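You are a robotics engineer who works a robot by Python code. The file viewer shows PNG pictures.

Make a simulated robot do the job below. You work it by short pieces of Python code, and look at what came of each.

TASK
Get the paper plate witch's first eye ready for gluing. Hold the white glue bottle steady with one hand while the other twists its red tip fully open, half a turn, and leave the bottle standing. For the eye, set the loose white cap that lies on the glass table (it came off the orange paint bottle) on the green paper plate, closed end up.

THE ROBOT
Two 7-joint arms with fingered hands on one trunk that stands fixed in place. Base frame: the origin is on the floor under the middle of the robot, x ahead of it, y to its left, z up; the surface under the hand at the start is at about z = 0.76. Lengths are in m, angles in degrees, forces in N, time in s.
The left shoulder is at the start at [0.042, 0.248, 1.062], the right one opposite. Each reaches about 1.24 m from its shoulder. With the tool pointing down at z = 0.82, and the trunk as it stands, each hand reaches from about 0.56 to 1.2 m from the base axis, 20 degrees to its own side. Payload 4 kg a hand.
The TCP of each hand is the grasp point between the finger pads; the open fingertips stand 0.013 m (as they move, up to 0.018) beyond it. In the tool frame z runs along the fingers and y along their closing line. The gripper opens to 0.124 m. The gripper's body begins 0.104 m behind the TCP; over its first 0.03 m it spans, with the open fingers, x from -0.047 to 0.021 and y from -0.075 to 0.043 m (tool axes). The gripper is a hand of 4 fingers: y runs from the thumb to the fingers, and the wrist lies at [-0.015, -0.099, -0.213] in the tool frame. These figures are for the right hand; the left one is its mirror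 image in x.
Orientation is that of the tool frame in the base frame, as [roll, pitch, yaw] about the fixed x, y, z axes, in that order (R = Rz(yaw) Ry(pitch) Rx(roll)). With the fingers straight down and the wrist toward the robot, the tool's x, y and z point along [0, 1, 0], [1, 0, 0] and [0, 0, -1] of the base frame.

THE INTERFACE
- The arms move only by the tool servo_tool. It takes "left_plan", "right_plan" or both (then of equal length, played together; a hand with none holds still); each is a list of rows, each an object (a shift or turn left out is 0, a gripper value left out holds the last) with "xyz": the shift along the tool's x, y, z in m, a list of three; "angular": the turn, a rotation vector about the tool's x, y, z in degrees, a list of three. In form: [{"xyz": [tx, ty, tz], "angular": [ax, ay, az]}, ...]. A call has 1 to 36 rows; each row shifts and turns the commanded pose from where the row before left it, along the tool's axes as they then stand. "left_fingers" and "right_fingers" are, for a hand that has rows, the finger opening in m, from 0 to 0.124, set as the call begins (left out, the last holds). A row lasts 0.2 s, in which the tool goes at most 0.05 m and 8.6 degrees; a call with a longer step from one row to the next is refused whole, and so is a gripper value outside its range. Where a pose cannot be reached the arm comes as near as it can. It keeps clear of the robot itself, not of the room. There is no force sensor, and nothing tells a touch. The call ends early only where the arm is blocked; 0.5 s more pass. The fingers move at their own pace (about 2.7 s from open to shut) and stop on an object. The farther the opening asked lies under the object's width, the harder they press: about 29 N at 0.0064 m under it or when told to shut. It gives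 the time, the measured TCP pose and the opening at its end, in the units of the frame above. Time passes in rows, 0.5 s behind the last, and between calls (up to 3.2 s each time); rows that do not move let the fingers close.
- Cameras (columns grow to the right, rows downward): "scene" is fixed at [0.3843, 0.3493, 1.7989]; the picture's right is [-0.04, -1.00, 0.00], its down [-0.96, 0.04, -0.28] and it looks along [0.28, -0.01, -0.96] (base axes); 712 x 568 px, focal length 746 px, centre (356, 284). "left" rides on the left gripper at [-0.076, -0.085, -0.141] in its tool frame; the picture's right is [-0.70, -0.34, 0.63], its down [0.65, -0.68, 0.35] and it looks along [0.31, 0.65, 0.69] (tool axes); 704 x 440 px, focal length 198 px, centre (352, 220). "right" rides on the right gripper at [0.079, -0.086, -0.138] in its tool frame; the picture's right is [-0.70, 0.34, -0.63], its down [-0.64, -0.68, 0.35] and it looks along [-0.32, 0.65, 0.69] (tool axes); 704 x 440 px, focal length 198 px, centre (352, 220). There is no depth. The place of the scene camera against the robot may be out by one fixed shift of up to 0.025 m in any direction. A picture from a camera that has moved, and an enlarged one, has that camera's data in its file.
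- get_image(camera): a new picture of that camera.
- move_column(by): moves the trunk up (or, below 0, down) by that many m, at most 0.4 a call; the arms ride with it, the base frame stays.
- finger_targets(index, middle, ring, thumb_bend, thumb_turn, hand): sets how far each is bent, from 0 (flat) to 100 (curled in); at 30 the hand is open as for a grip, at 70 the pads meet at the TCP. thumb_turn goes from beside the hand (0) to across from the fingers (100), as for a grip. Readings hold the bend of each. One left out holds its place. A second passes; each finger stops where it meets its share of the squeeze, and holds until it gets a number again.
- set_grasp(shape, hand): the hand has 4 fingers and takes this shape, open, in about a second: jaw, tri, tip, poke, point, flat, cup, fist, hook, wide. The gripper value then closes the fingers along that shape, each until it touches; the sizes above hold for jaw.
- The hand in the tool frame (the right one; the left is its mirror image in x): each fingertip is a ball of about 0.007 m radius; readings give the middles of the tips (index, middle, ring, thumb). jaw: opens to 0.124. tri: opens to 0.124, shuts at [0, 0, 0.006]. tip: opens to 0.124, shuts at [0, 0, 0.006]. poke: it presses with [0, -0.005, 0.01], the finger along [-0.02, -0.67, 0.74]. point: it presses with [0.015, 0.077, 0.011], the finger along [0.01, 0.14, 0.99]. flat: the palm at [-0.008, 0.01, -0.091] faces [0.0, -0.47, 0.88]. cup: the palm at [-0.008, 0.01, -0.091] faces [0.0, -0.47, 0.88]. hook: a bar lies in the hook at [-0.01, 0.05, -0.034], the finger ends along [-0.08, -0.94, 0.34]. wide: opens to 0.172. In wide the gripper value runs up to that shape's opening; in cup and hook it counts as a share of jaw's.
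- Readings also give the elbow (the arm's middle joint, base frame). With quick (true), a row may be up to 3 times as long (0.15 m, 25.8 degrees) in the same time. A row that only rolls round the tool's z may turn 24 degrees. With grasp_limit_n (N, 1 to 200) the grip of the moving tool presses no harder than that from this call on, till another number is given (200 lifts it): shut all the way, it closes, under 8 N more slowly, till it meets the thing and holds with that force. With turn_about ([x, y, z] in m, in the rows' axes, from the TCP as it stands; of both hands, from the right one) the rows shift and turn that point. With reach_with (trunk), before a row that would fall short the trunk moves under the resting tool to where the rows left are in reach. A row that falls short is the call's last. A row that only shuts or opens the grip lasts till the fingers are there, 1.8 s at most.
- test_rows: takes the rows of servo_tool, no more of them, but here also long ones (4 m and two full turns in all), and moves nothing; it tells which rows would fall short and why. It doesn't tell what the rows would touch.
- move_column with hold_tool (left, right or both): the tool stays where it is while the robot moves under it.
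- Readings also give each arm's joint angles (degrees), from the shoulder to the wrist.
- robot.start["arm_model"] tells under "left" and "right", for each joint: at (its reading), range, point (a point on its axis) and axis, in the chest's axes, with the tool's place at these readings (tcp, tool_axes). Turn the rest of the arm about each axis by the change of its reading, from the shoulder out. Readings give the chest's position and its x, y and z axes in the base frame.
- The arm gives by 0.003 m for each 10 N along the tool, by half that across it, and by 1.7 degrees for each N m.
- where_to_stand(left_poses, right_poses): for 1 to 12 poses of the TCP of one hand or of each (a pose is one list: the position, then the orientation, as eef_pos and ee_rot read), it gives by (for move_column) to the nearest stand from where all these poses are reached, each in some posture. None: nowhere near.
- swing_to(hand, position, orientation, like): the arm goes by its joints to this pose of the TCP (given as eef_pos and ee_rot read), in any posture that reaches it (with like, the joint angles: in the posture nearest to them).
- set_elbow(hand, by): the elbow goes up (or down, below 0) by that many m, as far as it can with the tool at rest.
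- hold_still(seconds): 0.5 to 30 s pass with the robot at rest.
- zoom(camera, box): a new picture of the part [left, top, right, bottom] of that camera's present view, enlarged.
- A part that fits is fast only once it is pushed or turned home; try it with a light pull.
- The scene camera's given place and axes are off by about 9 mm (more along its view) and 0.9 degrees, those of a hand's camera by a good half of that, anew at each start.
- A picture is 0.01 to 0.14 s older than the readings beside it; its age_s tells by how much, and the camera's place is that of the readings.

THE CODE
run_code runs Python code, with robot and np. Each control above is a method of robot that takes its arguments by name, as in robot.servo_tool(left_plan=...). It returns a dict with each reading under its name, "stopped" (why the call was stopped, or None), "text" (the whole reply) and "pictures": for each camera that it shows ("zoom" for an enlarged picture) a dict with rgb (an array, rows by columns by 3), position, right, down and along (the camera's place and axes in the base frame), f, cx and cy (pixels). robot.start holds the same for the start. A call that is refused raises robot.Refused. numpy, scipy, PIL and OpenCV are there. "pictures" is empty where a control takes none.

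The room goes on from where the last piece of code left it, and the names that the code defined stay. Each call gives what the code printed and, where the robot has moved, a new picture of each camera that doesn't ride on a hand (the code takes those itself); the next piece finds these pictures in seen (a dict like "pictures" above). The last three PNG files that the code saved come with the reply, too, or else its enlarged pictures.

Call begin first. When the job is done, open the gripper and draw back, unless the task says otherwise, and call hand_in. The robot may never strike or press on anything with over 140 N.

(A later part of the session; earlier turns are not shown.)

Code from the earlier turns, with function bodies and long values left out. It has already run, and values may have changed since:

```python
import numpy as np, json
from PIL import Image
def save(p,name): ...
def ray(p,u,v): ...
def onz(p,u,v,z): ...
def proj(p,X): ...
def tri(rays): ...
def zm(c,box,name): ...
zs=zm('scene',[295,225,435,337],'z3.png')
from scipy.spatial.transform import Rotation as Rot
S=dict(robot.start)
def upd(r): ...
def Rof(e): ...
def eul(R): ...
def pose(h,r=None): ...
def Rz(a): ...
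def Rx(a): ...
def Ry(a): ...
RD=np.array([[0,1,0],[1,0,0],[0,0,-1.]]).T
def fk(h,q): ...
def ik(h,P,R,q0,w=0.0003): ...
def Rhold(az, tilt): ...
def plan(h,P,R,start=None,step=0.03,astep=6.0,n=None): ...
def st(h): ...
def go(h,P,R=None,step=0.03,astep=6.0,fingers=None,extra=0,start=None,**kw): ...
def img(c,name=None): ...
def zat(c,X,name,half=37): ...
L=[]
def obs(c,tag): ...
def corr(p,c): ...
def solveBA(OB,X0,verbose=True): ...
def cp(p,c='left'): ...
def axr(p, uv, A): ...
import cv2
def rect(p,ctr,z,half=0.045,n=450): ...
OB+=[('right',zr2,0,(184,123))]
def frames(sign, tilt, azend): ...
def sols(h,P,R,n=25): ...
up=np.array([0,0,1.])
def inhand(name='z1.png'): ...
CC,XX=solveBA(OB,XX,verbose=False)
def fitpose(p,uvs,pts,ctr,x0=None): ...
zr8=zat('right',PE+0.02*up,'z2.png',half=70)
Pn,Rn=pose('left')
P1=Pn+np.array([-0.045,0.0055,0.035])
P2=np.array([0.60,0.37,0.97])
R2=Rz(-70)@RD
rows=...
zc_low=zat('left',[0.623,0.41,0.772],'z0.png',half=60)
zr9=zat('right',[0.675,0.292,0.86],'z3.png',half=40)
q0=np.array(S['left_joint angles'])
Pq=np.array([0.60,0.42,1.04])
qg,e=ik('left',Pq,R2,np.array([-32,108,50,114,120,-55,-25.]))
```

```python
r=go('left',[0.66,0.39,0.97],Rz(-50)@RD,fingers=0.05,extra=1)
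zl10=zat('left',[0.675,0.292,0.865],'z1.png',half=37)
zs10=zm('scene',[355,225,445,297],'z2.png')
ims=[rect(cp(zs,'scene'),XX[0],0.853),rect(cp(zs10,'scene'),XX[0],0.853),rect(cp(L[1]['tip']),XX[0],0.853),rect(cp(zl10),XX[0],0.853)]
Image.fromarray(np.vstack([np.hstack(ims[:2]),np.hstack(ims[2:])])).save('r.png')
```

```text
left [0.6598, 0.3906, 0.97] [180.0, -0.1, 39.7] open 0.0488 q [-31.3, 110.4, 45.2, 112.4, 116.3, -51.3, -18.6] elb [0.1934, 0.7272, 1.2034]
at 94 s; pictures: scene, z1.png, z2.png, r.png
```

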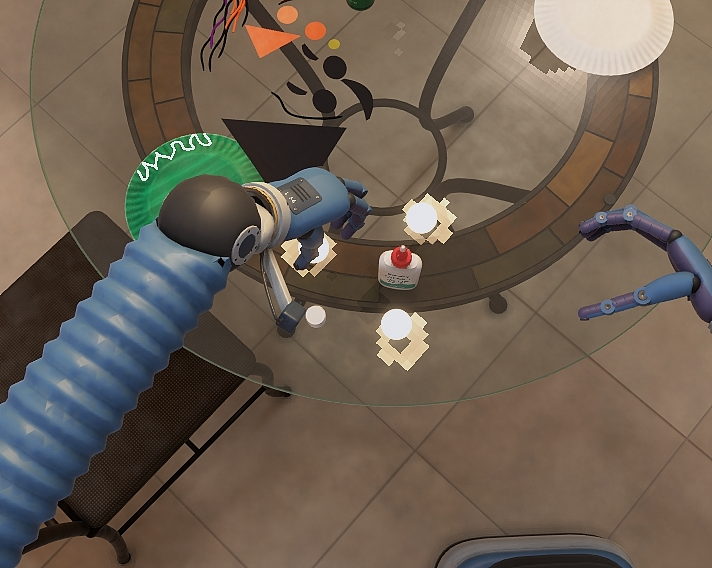

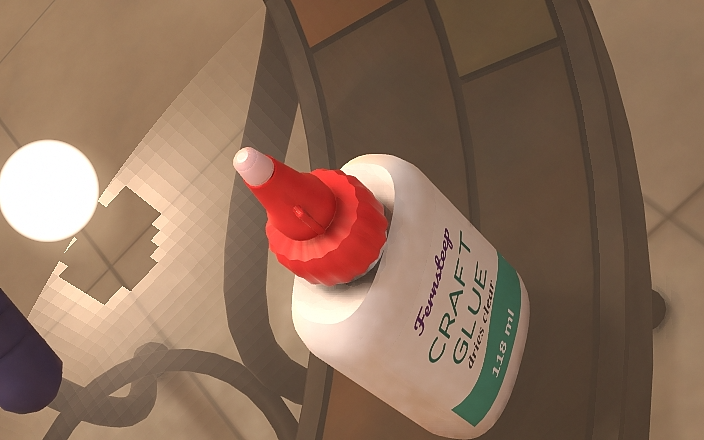

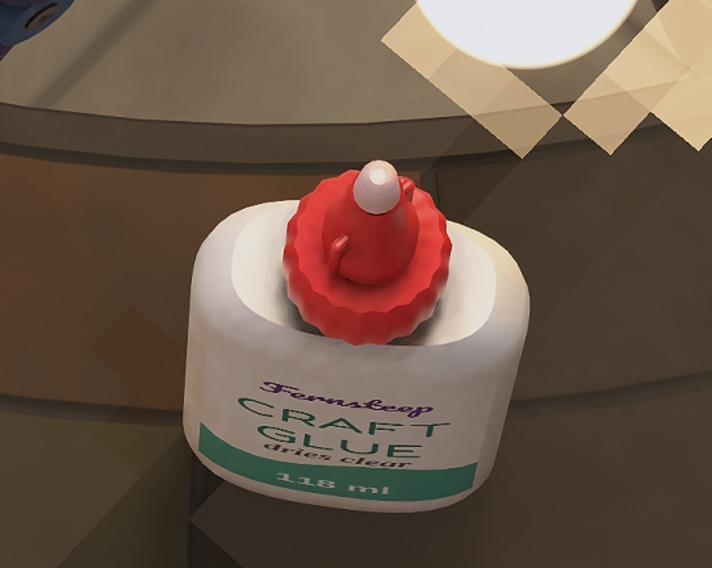

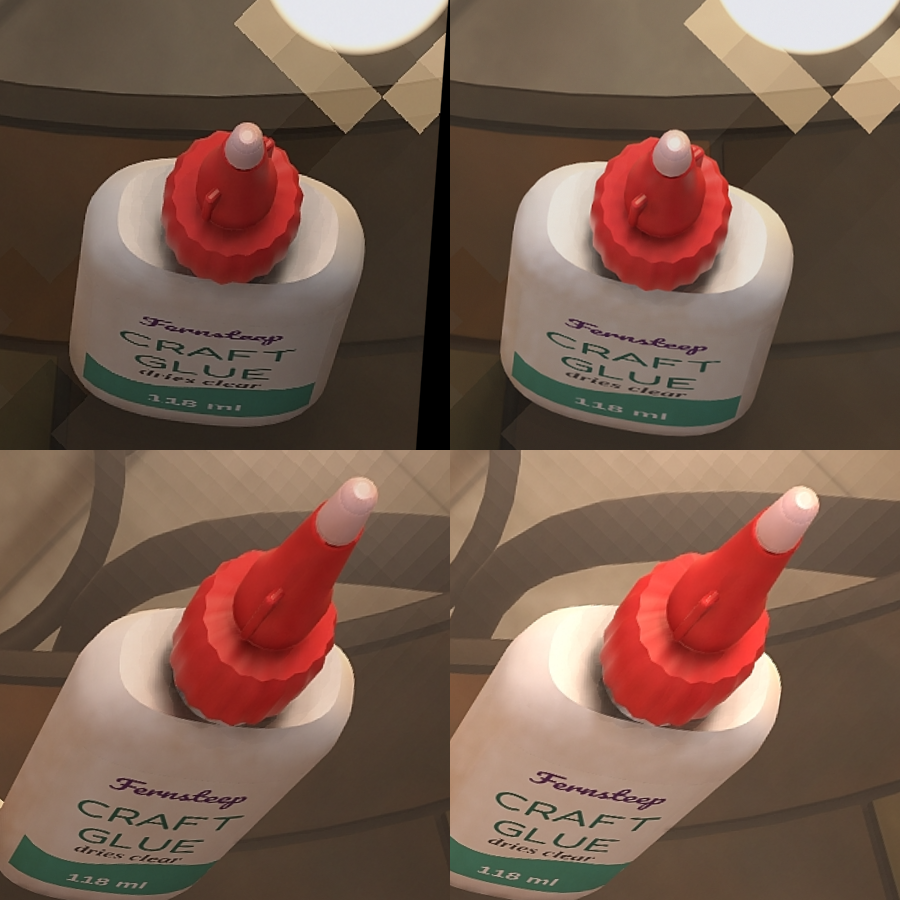

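```python
OB+=[('left',zl10,2,(241,158)),('scene',zs10,2,(379,176)),('right',zr9,2,(219,158)),('right',zr8,2,(244,166)),('left',zc_low,1,(217,232))][:4]
CC,XX=solveBA(OB,np.vstack([XX[:2],XX[0]]))
B=np.array([XX[2][0],XX[2][1],0]); AZ=81; RH=Rhold(AZ,20); ah=np.array([np.cos(np.radians(AZ)),np.sin(np.radians(AZ)),0])
PH=B+[0,0,0.817]-0.003*ah
r=go('right',PH-0.12*ah+[0,0,0.01],RH,fingers=0.11,step=0.02)
r=go('right',PH-0.06*ah,RH,step=0.008,extra=1)
pr=img('right'); zs11=zm('scene',[350,190,520,326],'z2.png')
```

```text
[[ 0.0043  0.0015 -0.0042  0.0068 -0.0023 -0.0036]
 [ 0.0104 -0.0095 -0.0043 -0.0009  0.0024 -0.0008]
 [-0.0092  0.0083  0.0083 -0.0014 -0.0043  0.0033]]
[[0.6766 0.2881 0.9063]
 [0.6233 0.4098 0.7824]
 [0.6764 0.2924 0.9055]]
sd [0.0004 0.0004 0.0011 0.0005 0.0007 0.0013 0.0007 0.0008 0.0012]
[('l', 0, 0.9), ('l', 1, 0.6), ('l', 0, 0.4), ('l', 1, 0.8), ('l', 0, 0.5), ('l', 1, 0.4), ('l', 0, 0.2), ('l', 1, 0.3), ('l', 0, 1.0), ('l', 1, 0.4), ('r', 0, 0.6), ('r', 1, 0.4), ('r', 0, 1.0), ('r', 1, 0.6), ('s', 0, 1.2), ('s', 1, 0.6), ('l', 0, 0.7), ('l', 1, 0.8), ('r', 0, 0.4), ('l', 2, 1.0), ('s', 2, 0.7), ('r', 2, 0.5), ('r', 2, 0.6)]
right [0.6606, 0.1703, 0.8258] [179.7, -70.3, 81.4] open 0.1092 q [72.3, 32.3, -82.4, 120.2, 3.7, -47.3, 145.2] elb [0.4569, -0.4938, 0.8603]
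right [0.667, 0.2278, 0.8175] [179.8, -69.5, 81.3] open 0.1092 q [71.9, 25.4, -82.6, 115.5, 3.0, -49.7, 144.5] elb [0.4742, -0.4379, 0.844]
at 98 s; pictures: scene, right.png, z2.png
```

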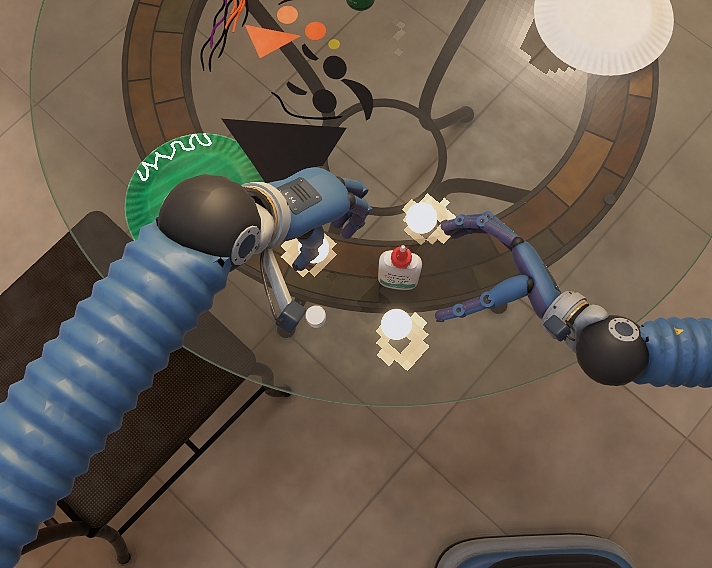

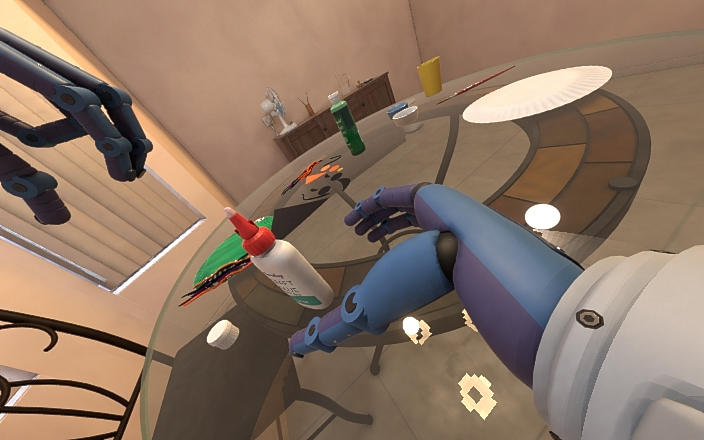

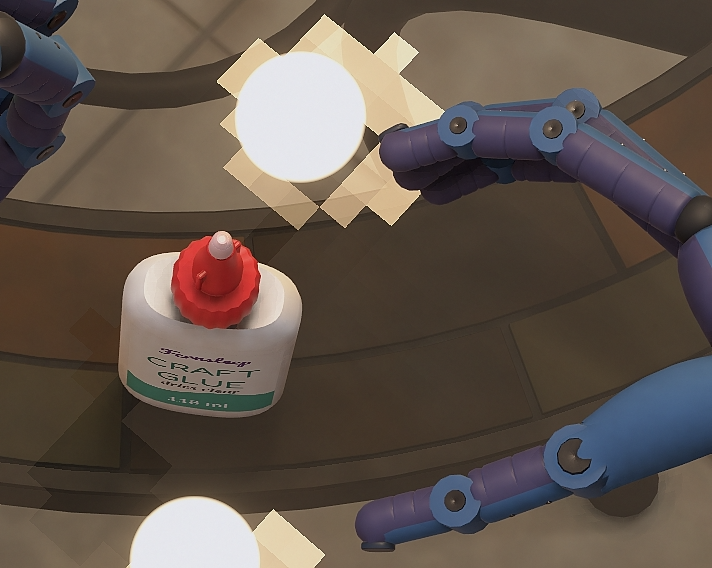

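```python
PH=np.array([0.6757,0.2925,0.817])-0.003*ah
r=go('right',PH-0.03*ah,RH,step=0.006,extra=1)
za=zm('scene',[350,190,520,326],'z1.png')
r=go('right',PH,RH,step=0.006,extra=1)
zs11=zm('scene',[350,190,520,326],'z2.png'); pr=img('right')
```

```text
right [0.6692, 0.2605, 0.8164] [-179.5, -70.0, 80.7] open 0.1092 q [71.9, 21.8, -82.6, 112.8, 2.4, -50.4, 144.8] elb [0.4835, -0.4057, 0.8407]
right [0.6761, 0.2895, 0.8181] [-179.7, -70.0, 80.4] open 0.1092 q [72.3, 18.3, -82.8, 110.0, 2.1, -51.4, 145.1] elb [0.4948, -0.377, 0.8386]
at 102 s; pictures: scene, z1.png, z2.png, right.png
```

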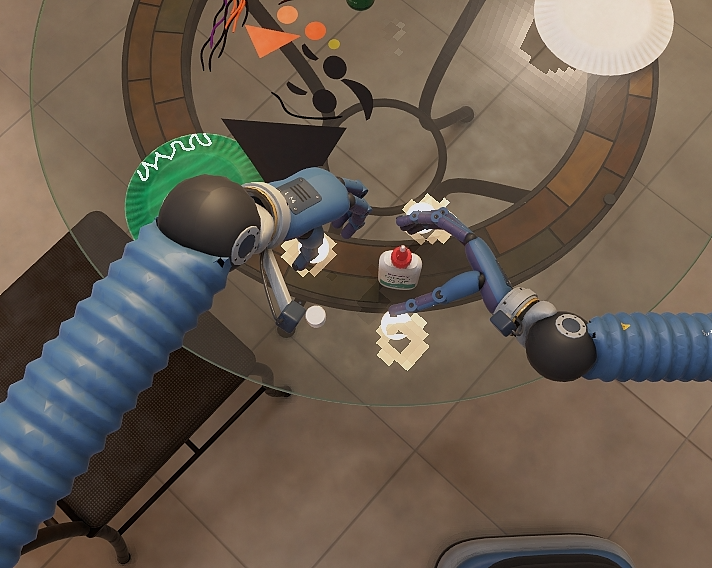

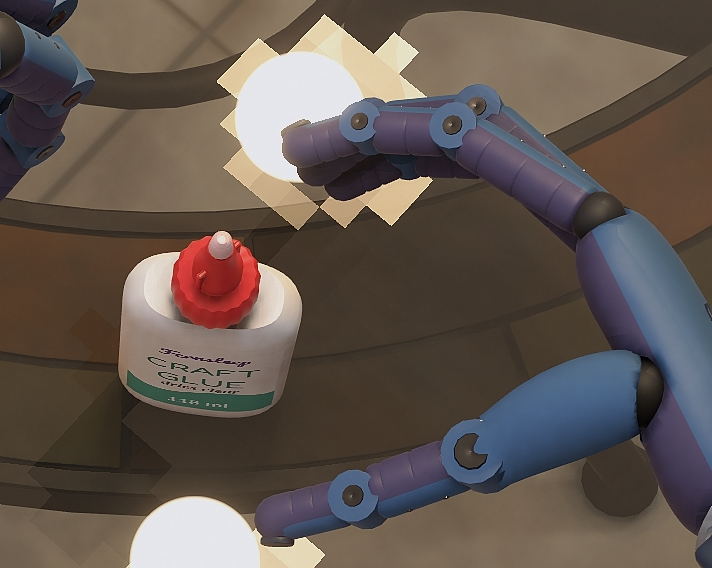

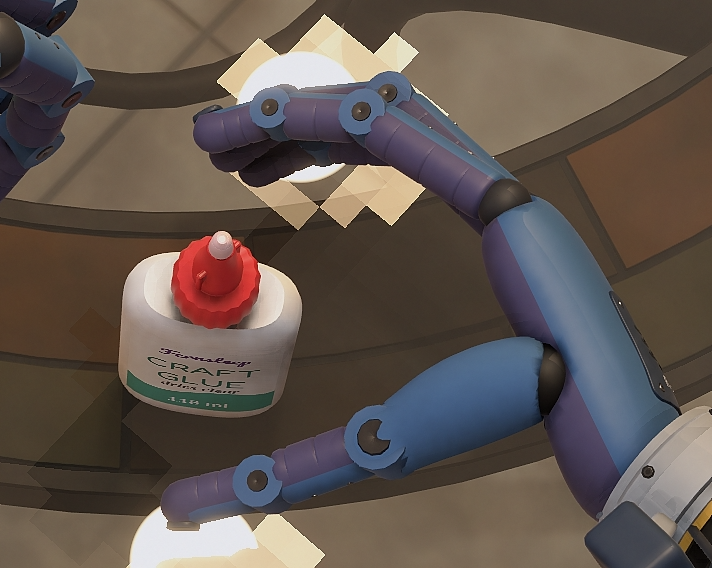

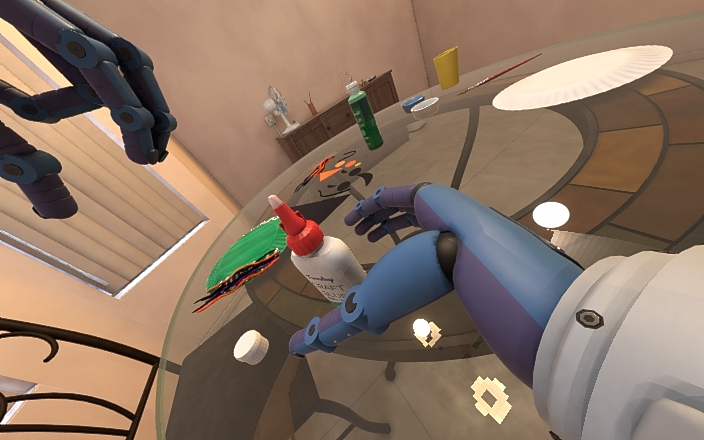

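```python
r=upd(robot.servo_tool(right_plan=[{}],right_fingers=0.042)); st('right'); print(S['right_fingertips'])
def tips(h):
    P,R=pose(h); return np.array([P+R@np.array(t) for t in S[h+'_fingertips']])
nrm=np.array([np.sin(np.radians(AZ)),-np.cos(np.radians(AZ)),0])
print(((tips('right')-[0.6757,0.2925,0])@np.array([nrm,ah,up]).T).round(4))
zs12=zm('scene',[355,220,465,308],'z2.png'); zl12=zat('left',[0.675,0.292,0.84],'z1.png',half=40)
```

```text
right [0.6758, 0.2894, 0.8181] [-179.7, -70.0, 80.4] open 0.0416 q [72.2, 18.4, -82.8, 110.0, 2.1, -51.4, 145.1] elb [0.4948, -0.377, 0.8386]
[[0.007, 0.0284, 0.0047], [-0.0093, 0.0281, 0.004], [-0.0256, 0.0285, 0.0007], [0.0, -0.0288, 0.0074]]
[[ 0.029   0.0036  0.823 ]
 [ 0.0287 -0.0026  0.8079]
 [ 0.029  -0.0113  0.7938]
 [-0.0282  0.0041  0.8156]]
at 104 s; pictures: scene, z2.png, z1.png
```

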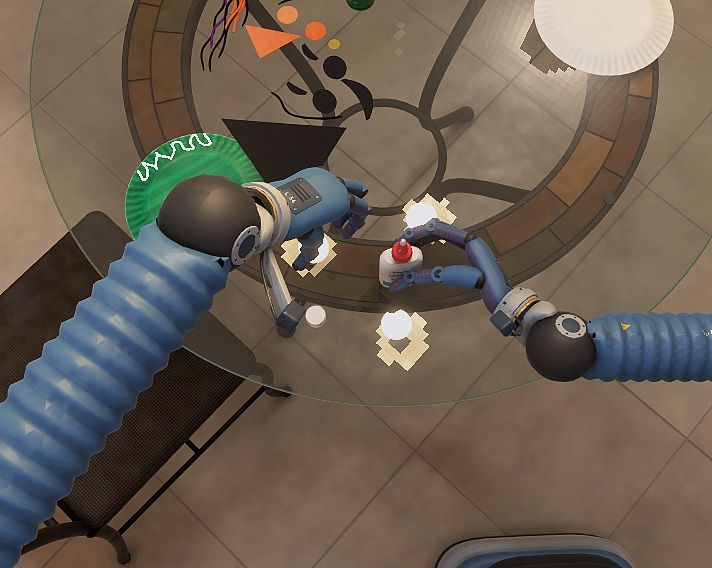

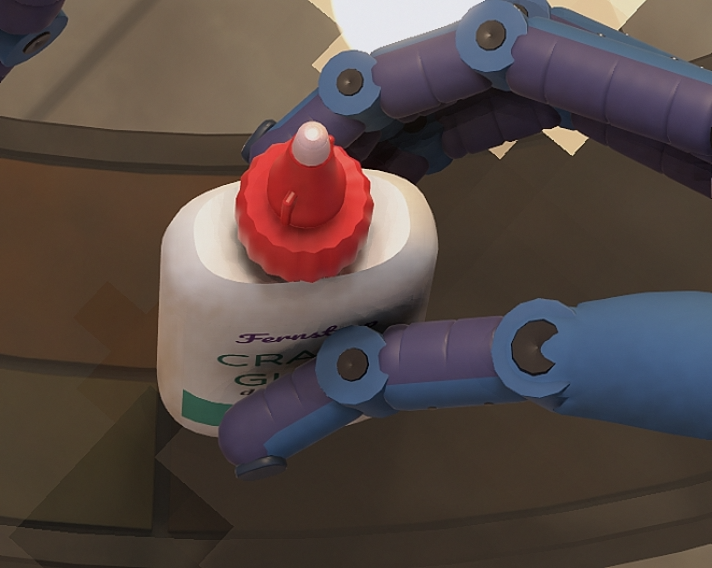

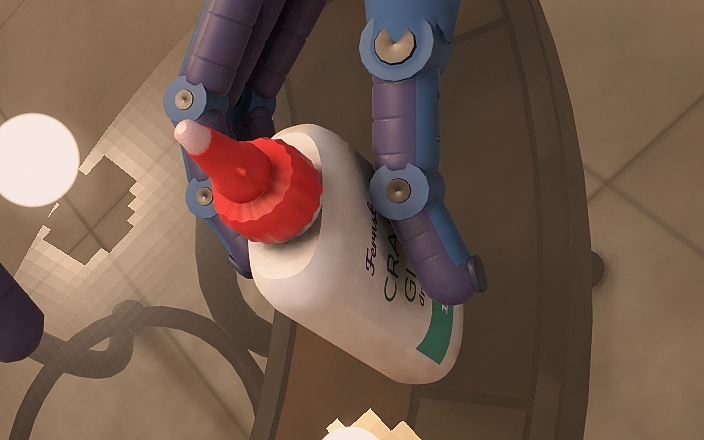

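```python
P,R=pose('right')
for n,a,b in (('thumbIP',(352,363),(398,190)),('thumbMP',(533,347),(395,47)),('idxDIP',(349,82),(204,196)),('idxPIP',(491,36),(184,99)),('tip',(313,131),(181,130))):
    X,e=tri([ray(cp(zs12,'scene'),*a),ray(cp(zl12),*b)]); print(n,X.round(4),e,(R.T@(X-P)).round(4))
r=upd(robot.servo_tool(right_plan=[{},{}],right_fingers=0.06))
r=upd(robot.servo_tool(right_plan=[{},{}],right_fingers=0.09)); st('right')
zs13=zm('scene',[355,220,465,308],'z2.png'); zl13=zat('left',[0.675,0.292,0.84],'z1.png',half=40)
ims=[rect(cp(zs10,'scene'),XX[0],0.853),rect(cp(zs13,'scene'),XX[0],0.853),rect(cp(zl10),XX[0],0.853),rect(cp(zl13),XX[0],0.853)]
Image.fromarray(np.vstack([np.hstack(ims[:2]),np.hstack(ims[2:])])).save('r.png')
```

```text
thumbIP [0.6587 0.2809 0.8357] [0.0005, 0.0005] [ 0.0127 -0.0155 -0.0165]
thumbMP [0.6556 0.2454 0.8529] [0.0006, 0.0006] [ 0.0168 -0.0129 -0.0558]
idxDIP [0.7187 0.2782 0.8396] [0.0006, 0.0006] [ 0.0189  0.0441 -0.0112]
idxPIP [0.7233 0.2493 0.8516] [0.0006, 0.0006] [ 0.0207  0.0533 -0.0414]
tip [0.6851 0.2914 0.9063] [0.0005, 0.0005] [ 0.0841  0.0087 -0.0269]
right [0.6758, 0.2894, 0.818] [-179.7, -70.0, 80.4] open 0.0898 q [72.2, 18.3, -82.8, 110.0, 2.1, -51.4, 145.1] elb [0.4948, -0.377, 0.8386]
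at 106 s; pictures: scene, z2.png, z1.png, r.png
```

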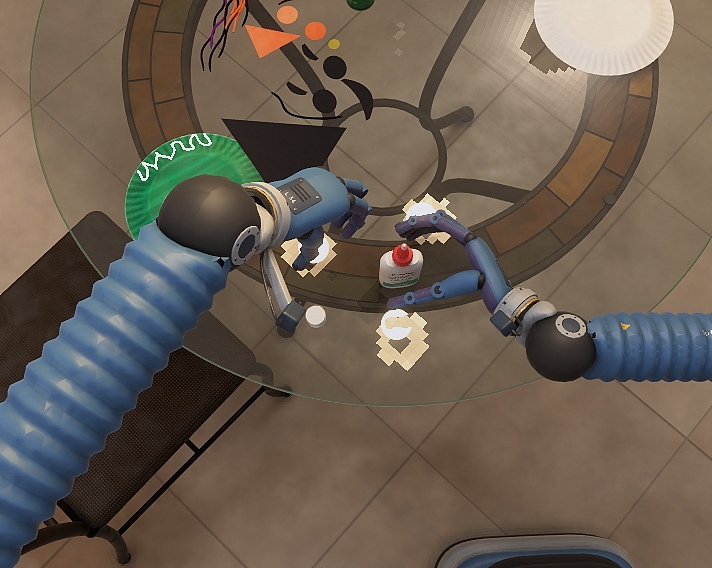

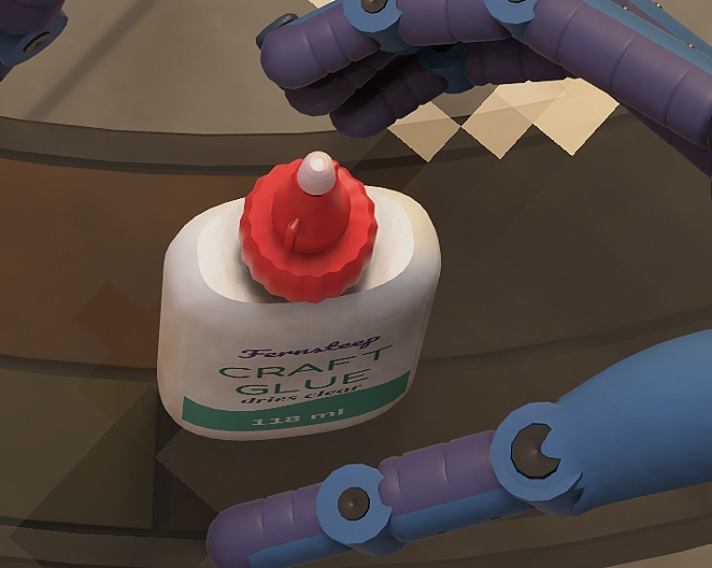

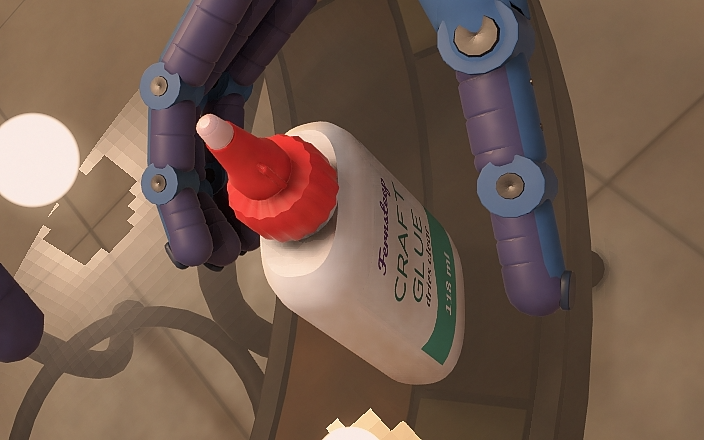

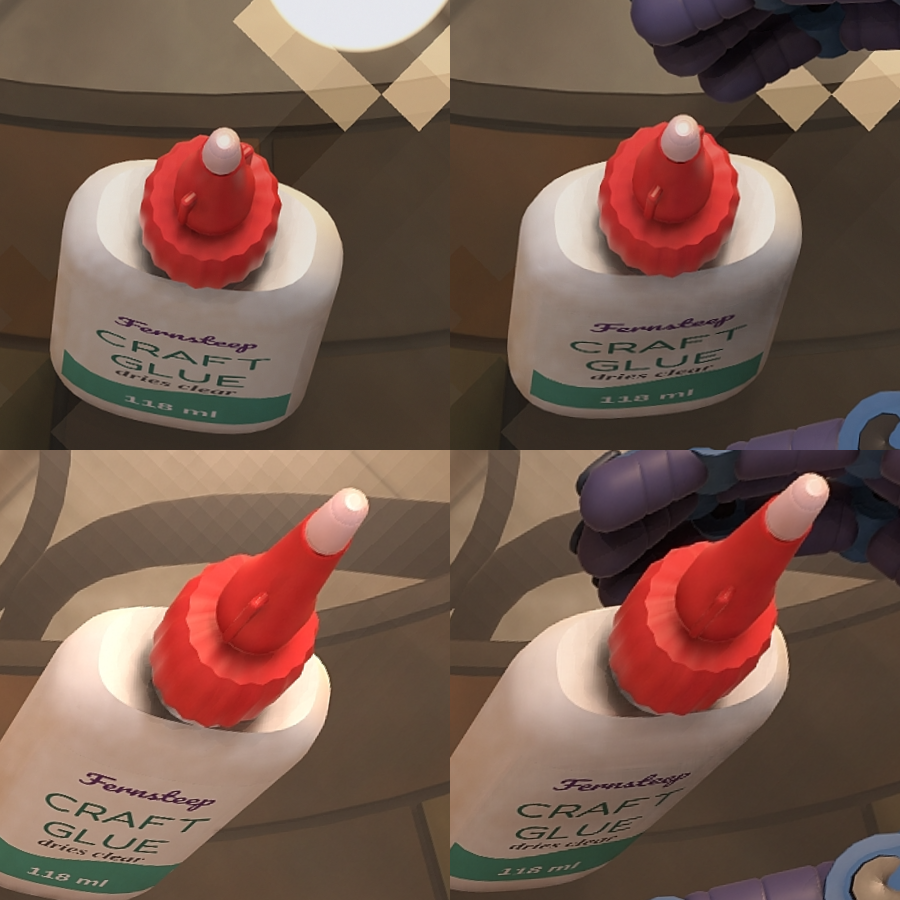

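```python
Bt=tri([ray(cp(zs13,'scene'),318,161),ray(cp(zl13),203,126)]); print(Bt)
Bx=(onz(cp(zs13,'scene'),318,161,0.9062)+onz(cp(zl13),203,126,0.9062))/2; print(Bx)
th=np.array([np.cos(np.radians(95)),np.sin(np.radians(95)),0]); nh=np.array([th[1],-th[0],0])
RH=Rhold(70,18); PH=np.array([Bx[0],Bx[1],0.817])+0.007*th-0.0025*nh
print(robot.test_rows(right_plan=plan('right',PH,RH))['text'])
r=go('right',PH,RH,step=0.003,astep=2.0,extra=2)
r=upd(robot.servo_tool(right_plan=[{}],right_fingers=0.058)); st('right')
print(((tips('right')-[Bx[0],Bx[1],0])@np.array([nh,th,up]).T).round(4))
zs14=zm('scene',[355,220,465,308],'z2.png'); zl14=zat('left',[0.675,0.292,0.84],'z1.png',half=40)
```

```text
(array([0.67925044, 0.29082233, 0.90563438]), [0.0006, 0.0006])
[0.67899011 0.29097052 0.9062    ]
every row is in reach
right fingertips at the last pose, as now bent (base frame): [[0.728, 0.287, 0.822], [0.726, 0.282, 0.806], [0.723, 0.272, 0.792], [0.629, 0.322, 0.814]]
right [0.6767, 0.2969, 0.8176] [179.4, -71.9, 70.6] open 0.0898 q [67.8, 14.3, -80.8, 110.4, -6.8, -63.8, 149.3] elb [0.4832, -0.3429, 0.802]
right [0.6764, 0.2967, 0.8177] [179.4, -71.9, 70.6] open 0.0588 q [67.8, 14.4, -80.8, 110.4, -6.8, -63.8, 149.3] elb [0.4832, -0.3429, 0.802]
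[[ 0.0322 -0.0017  0.8235]
 [ 0.0317 -0.0078  0.8078]
 [ 0.0276 -0.0174  0.7939]
 [-0.0339  0.026   0.816 ]]
at 110 s; pictures: scene, z2.png, z1.png
```

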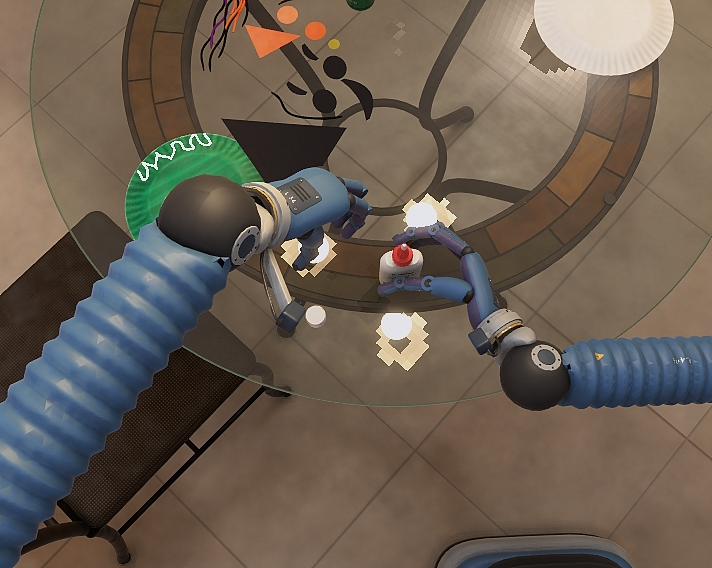

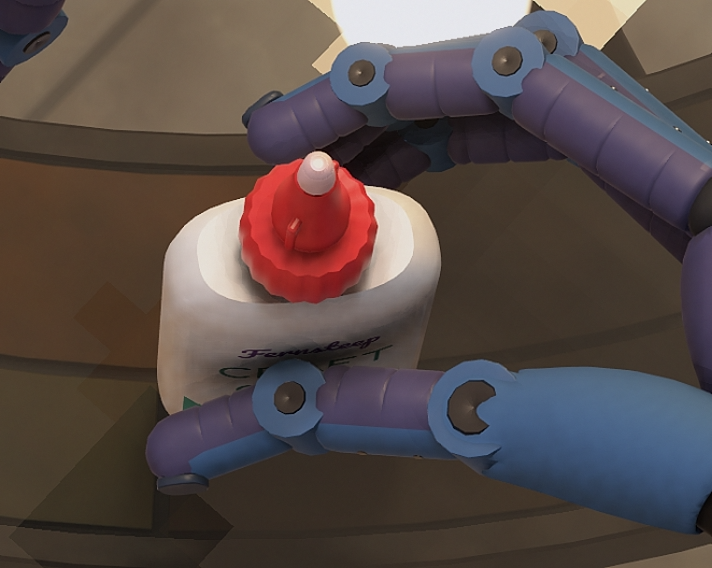

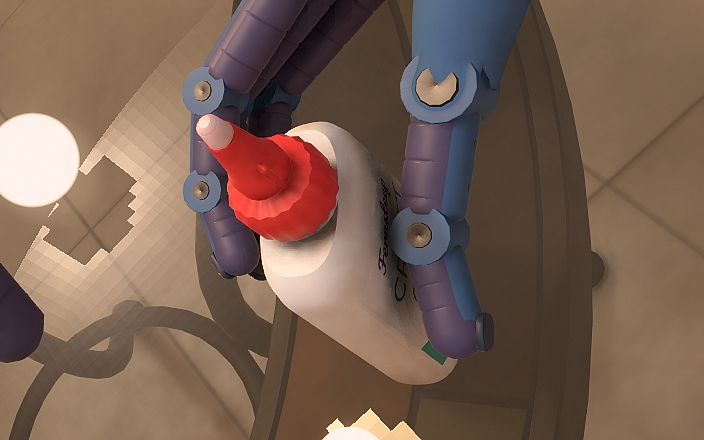

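```python
X,e=tri([ray(cp(zs14,'scene'),290,397),ray(cp(zl14),420,236)]); print(((X-[Bx[0],Bx[1],0])@np.array([nh,th,up]).T).round(4),e)
r=upd(robot.servo_tool(right_plan=[{},{},{},{},{},{}],right_fingers=0.0,grasp_limit_n=5)); st('right'); print(S['right_bend'])
print(((tips('right')-[Bx[0],Bx[1],0])@np.array([nh,th,up]).T).round(4))
zs15=zm('scene',[355,220,465,308],'z2.png'); zl15=zat('left',[0.675,0.292,0.84],'z1.png',half=40)
```

```text
[-0.0257  0.0051  0.8326] [0.0005, 0.0005]
right [0.6764, 0.2967, 0.8179] [179.4, -71.9, 70.6] open 0.0331 q [67.8, 14.3, -80.8, 110.4, -6.8, -63.8, 149.2] elb [0.4832, -0.3429, 0.802]
[60.0, 59.0, 58.0, 59.0, 100.0]
[[ 0.0214  0.0026  0.8231]
 [ 0.021  -0.0024  0.8076]
 [ 0.0189 -0.0122  0.7945]
 [-0.019   0.0231  0.8155]]
at 112 s; pictures: scene, z2.png, z1.png
```

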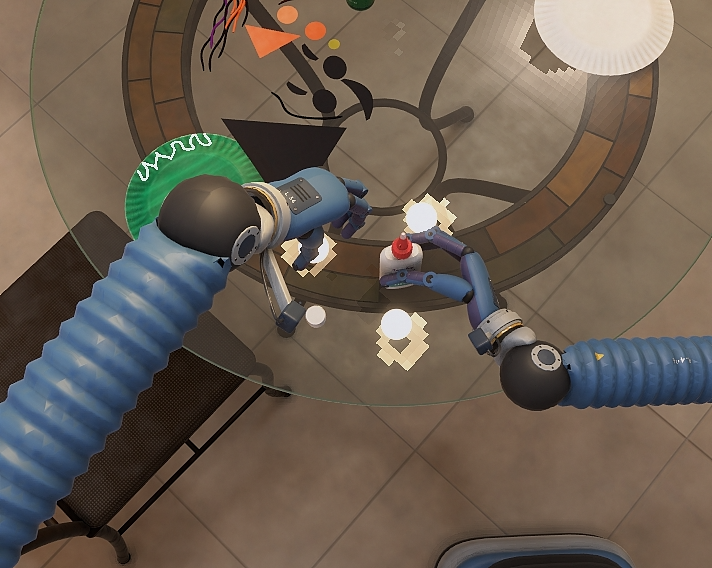

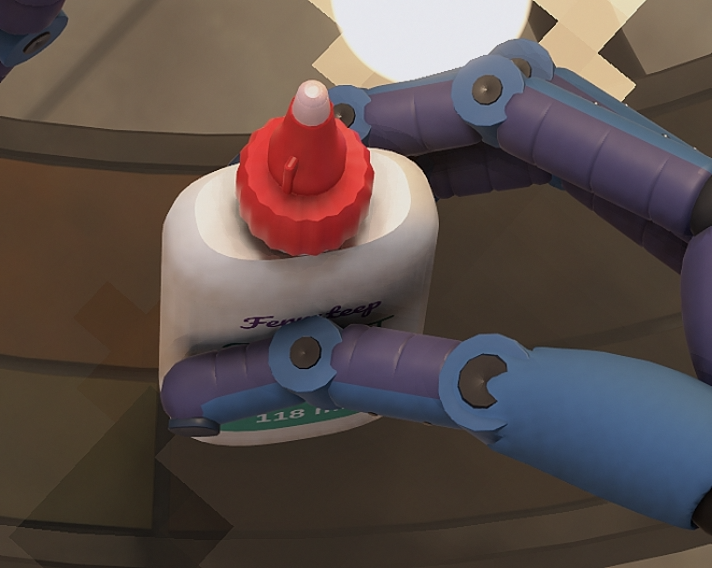

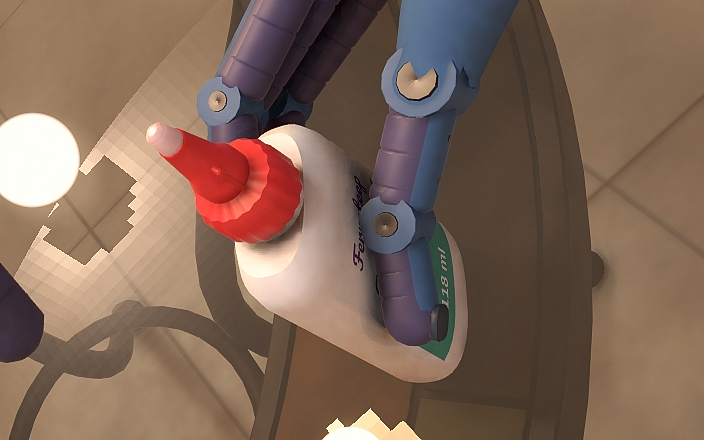

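```python
X,e=tri([ray(cp(zs15,'scene'),305,351),ray(cp(zl15),385,223)]); print('IP',((X-[Bx[0],Bx[1],0])@np.array([nh,th,up]).T).round(4),e)
T1,e=tri([ray(cp(zs15,'scene'),313,90),ray(cp(zl15),153,133)]); print('tip',T1-Bt[0],e)
# base shift from the label corner (left bottom)
print(onz(cp(zl13),443,364,0.774),onz(cp(zl15),445,361,0.776))
def rot_about(h,Rm,piv,**kw):
    P,R=pose(h); return go(h,piv+Rm@(P-piv),Rm@R,**kw)
lean=np.degrees(np.arctan2((T1-Bt[0])@nh+0.001,0.146)); print(lean)
Rm=Rot.from_rotvec(-th*np.radians(lean)).as_matrix(); print(Rm@up)
piv=np.array([Bx[0],Bx[1],0.76])+0.009*nh
r=rot_about('right',Rm,piv,step=0.001,astep=1.0,extra=2)
zs16=zm('scene',[355,220,465,308],'z2.png'); zl16=zat('left',[0.675,0.292,0.84],'z1.png',half=40)
```

```text
IP [-0.0172  0.0009  0.8354] [0.0005, 0.0005]
tip [0.01428123 0.00011556 0.00050137] [0.0005, 0.0005]
[0.66625744 0.31375206 0.774     ] [0.66498098 0.31332275 0.776     ]
5.9579771773869314
[-0.10340403 -0.00904668  0.99459829]
right [0.6704, 0.2964, 0.8148] [158.9, -73.3, 90.2] open 0.0327 q [63.5, 14.1, -79.1, 110.6, -15.5, -61.7, 147.1] elb [0.4637, -0.3405, 0.769]
at 114 s; pictures: scene, z2.png, z1.png
```

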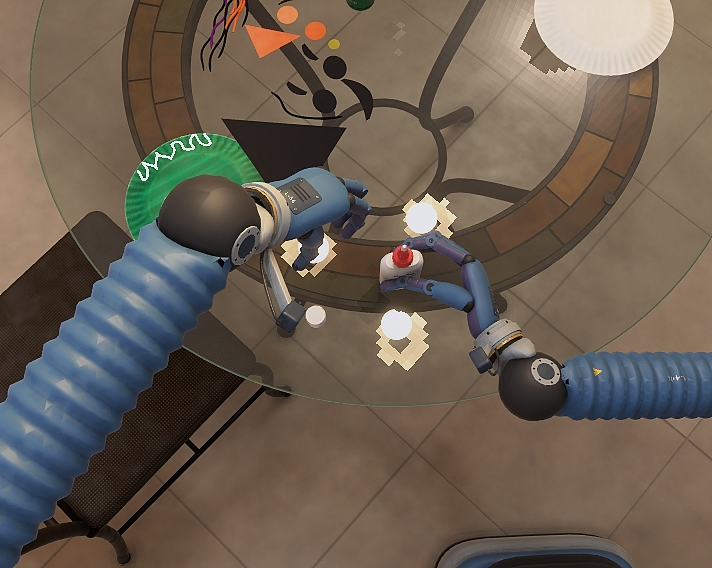

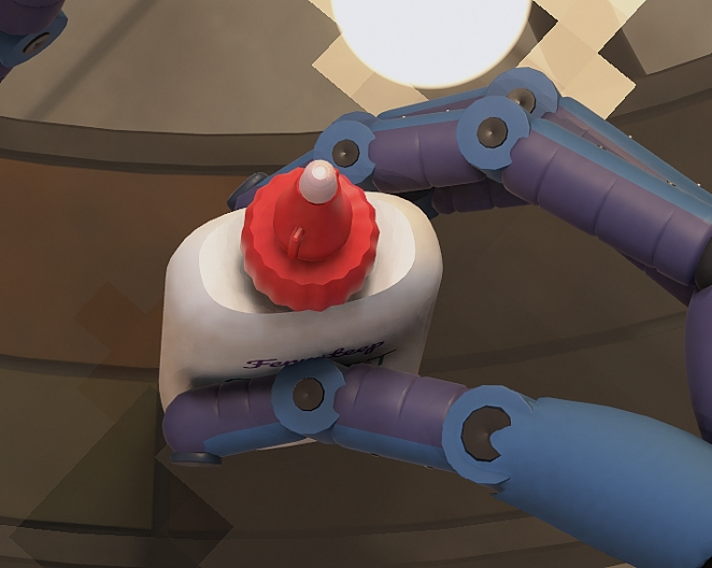

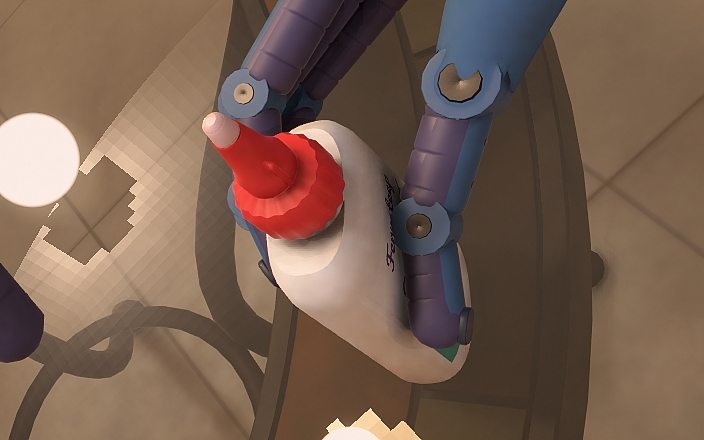

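```python
r=upd(robot.servo_tool(right_plan=[{},{},{},{}],right_fingers=0.0,grasp_limit_n=12)); st('right'); print(S['right_bend'])
zs17=zm('scene',[355,220,465,308],'z2.png'); zl17=zat('left',[0.675,0.292,0.84],'z1.png',half=40)
zr17=zat('right',[0.677,0.29,0.885],'z3.png',half=45)
```

```text
right [0.6703, 0.2962, 0.8147] [158.9, -73.3, 90.2] open 0.0309 q [63.5, 14.2, -79.1, 110.7, -15.5, -61.8, 147.0] elb [0.4637, -0.3405, 0.769]
[60.0, 59.0, 58.0, 60.0, 100.0]
at 115 s; pictures: scene, z2.png, z1.png, z3.png
```

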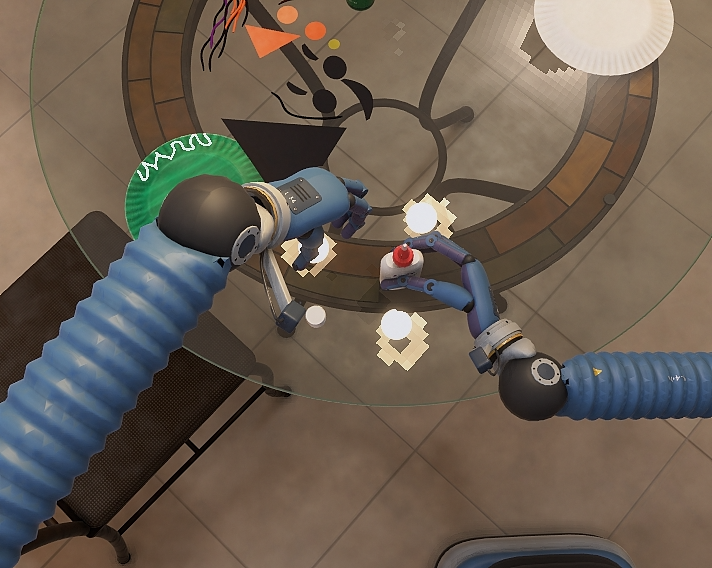

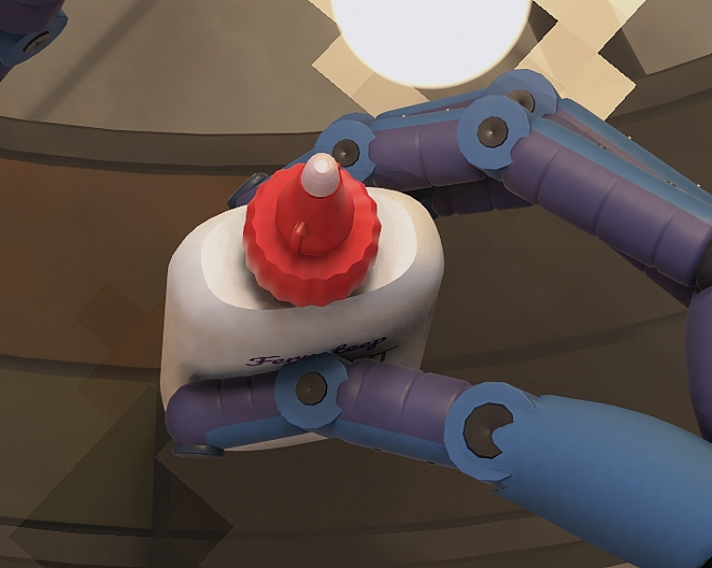

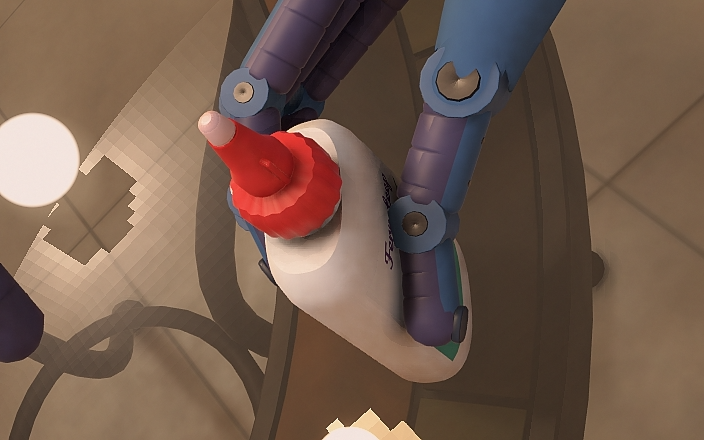

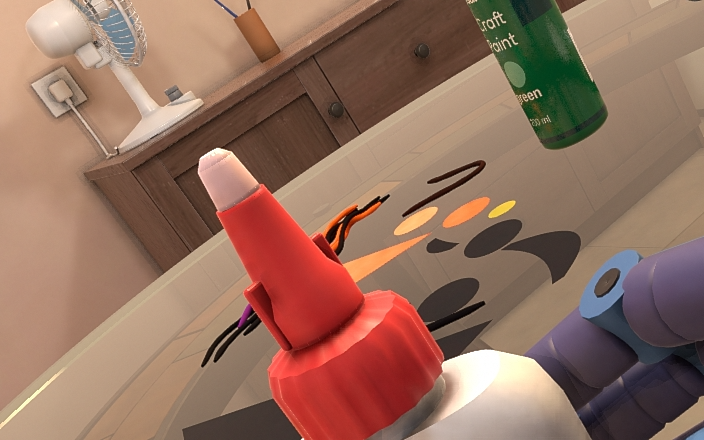

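```python
r=upd(robot.set_grasp(shape='tip',hand='left'))
r=upd(robot.servo_tool(left_plan=[{}],left_fingers=0.015,grasp_limit_n=200))
r=go('left',[0.69,0.32,0.95],Rz(-60)@RD,extra=1); st('right')
print(S['left_fingertips'])
Pl,Rl=pose('left')
zA=zat('right',Pl+[0,0,0.015],'z1.png',half=75); zB=zm('left',[270,195,420,320],'z2.png'); pr=img('right')
```

```text
left [0.6904, 0.3206, 0.9506] [-179.6, 0.1, 30.5] open 0.0151 q [-38.4, 119.2, 48.4, 109.6, 122.9, -47.2, -26.6] elb [0.2654, 0.6898, 1.2322]
right [0.6701, 0.2963, 0.8149] [159.0, -73.3, 90.1] open 0.0302 q [63.4, 14.1, -79.1, 110.7, -15.6, -61.8, 147.0] elb [0.4633, -0.3402, 0.7681]
[[0.0005, 0.0132, 0.0049], [0.009, -0.007, -0.0569], [0.0242, -0.0104, -0.067], [-0.0018, -0.0154, 0.0073]]
at 120 s; pictures: scene, z1.png, z2.png, right.png
```

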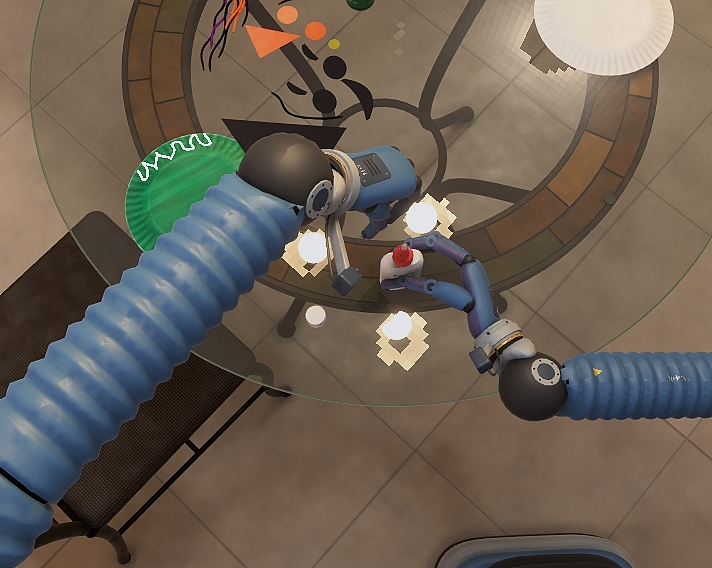

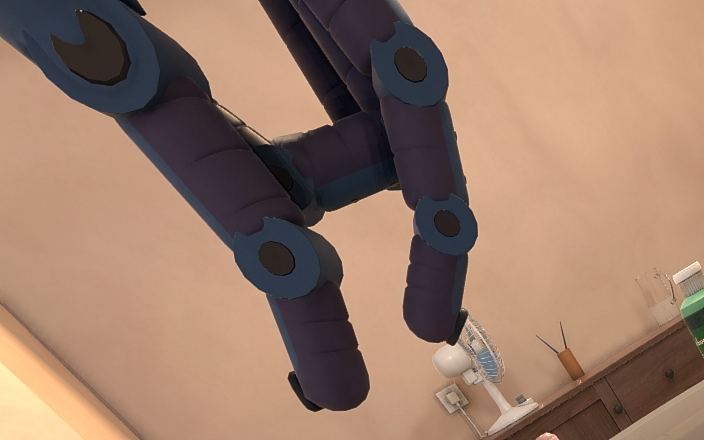

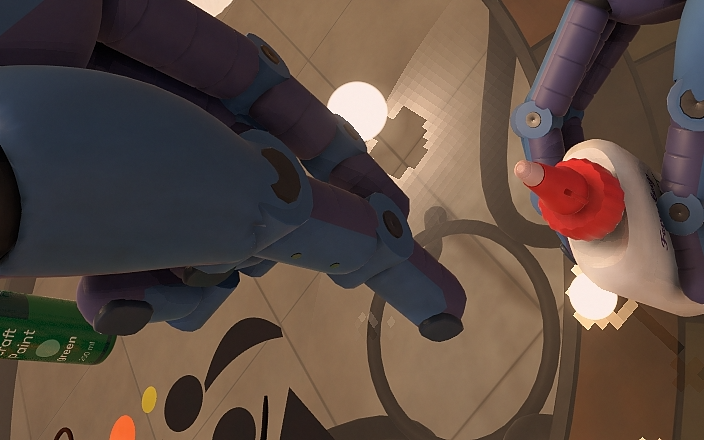

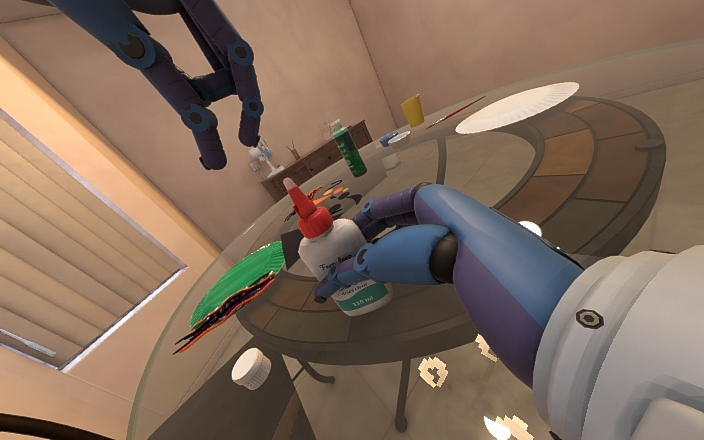

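```python
def rectp(p,O,e1,e2,r1,r2,s=0.0001,grid=0.01):
    a=np.arange(r1[0],r1[1],s); b=np.arange(r2[0],r2[1],s); Bq,Aq=np.meshgrid(b,a,indexing='ij')
    P=O+Aq[...,None]*e1+Bq[...,None]*e2-p['position']
    w=P@p['along']; u=p['cx']+p['f']*(P@p['right'])/w; v=p['cy']+p['f']*(P@p['down'])/w
    im=cv2.remap(np.asarray(p['rgb']).astype(np.uint8),(u-0.5).astype(np.float32),(v-0.5).astype(np.float32),cv2.INTER_LINEAR).copy()
    if grid:
        for g in np.arange(np.ceil(r1[0]/grid)*grid,r1[1],grid):
            x=int(round((g-r1[0])/s)); cv2.line(im,(x,0),(x,im.shape[0]),(0,255,0) if abs(g)<1e-6 else (90,160,90),1); cv2.putText(im,'%d'%round(g*1000),(x+2,12),0,0.4,(255,255,0),1)
        for g in np.arange(np.ceil(r2[0]/grid)*grid,r2[1],grid):
            y=int(round((g-r2[0])/s)); cv2.line(im,(0,y),(im.shape[1],y),(0,255,0) if abs(g)<1e-6 else (90,160,90),1); cv2.putText(im,'%d'%round(g*1000),(2,y-2),0,0.4,(255,255,0),1)
    return im
im=rectp(cp(zA,'right'),Pl,Rl[:,1],Rl[:,2],(-0.035,0.055),(-0.07,0.02))
Image.fromarray(im).save('r.png')
for n,a,b in (('thumbIP',(277,258),(392,223)),('thumbMP',(90,50),(281,176)),('idxDIP',(447,222),(349,131)),('idxPIP',(410,64),(270,55))):
    X,e=tri([ray(cp(zA,'right'),*a),ray(cp(zB),*b)]); print(n,e,(Rl.T@(X-Pl)).round(4))
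print(Rl.T@(cp(zA,'right')['position']-Pl))
```

```text
thumbIP [0.0006, 0.0006] [-0.0097 -0.0059 -0.0176]
thumbMP [0.0008, 0.0008] [-0.014  -0.0088 -0.0574]
idxDIP [0.0006, 0.0006] [-0.0047  0.0312 -0.01  ]
idxPIP [0.0009, 0.0009] [-0.0082  0.0433 -0.0385]
[-0.18337006  0.0176894   0.02781335]
at 120 s; pictures: r.png
```

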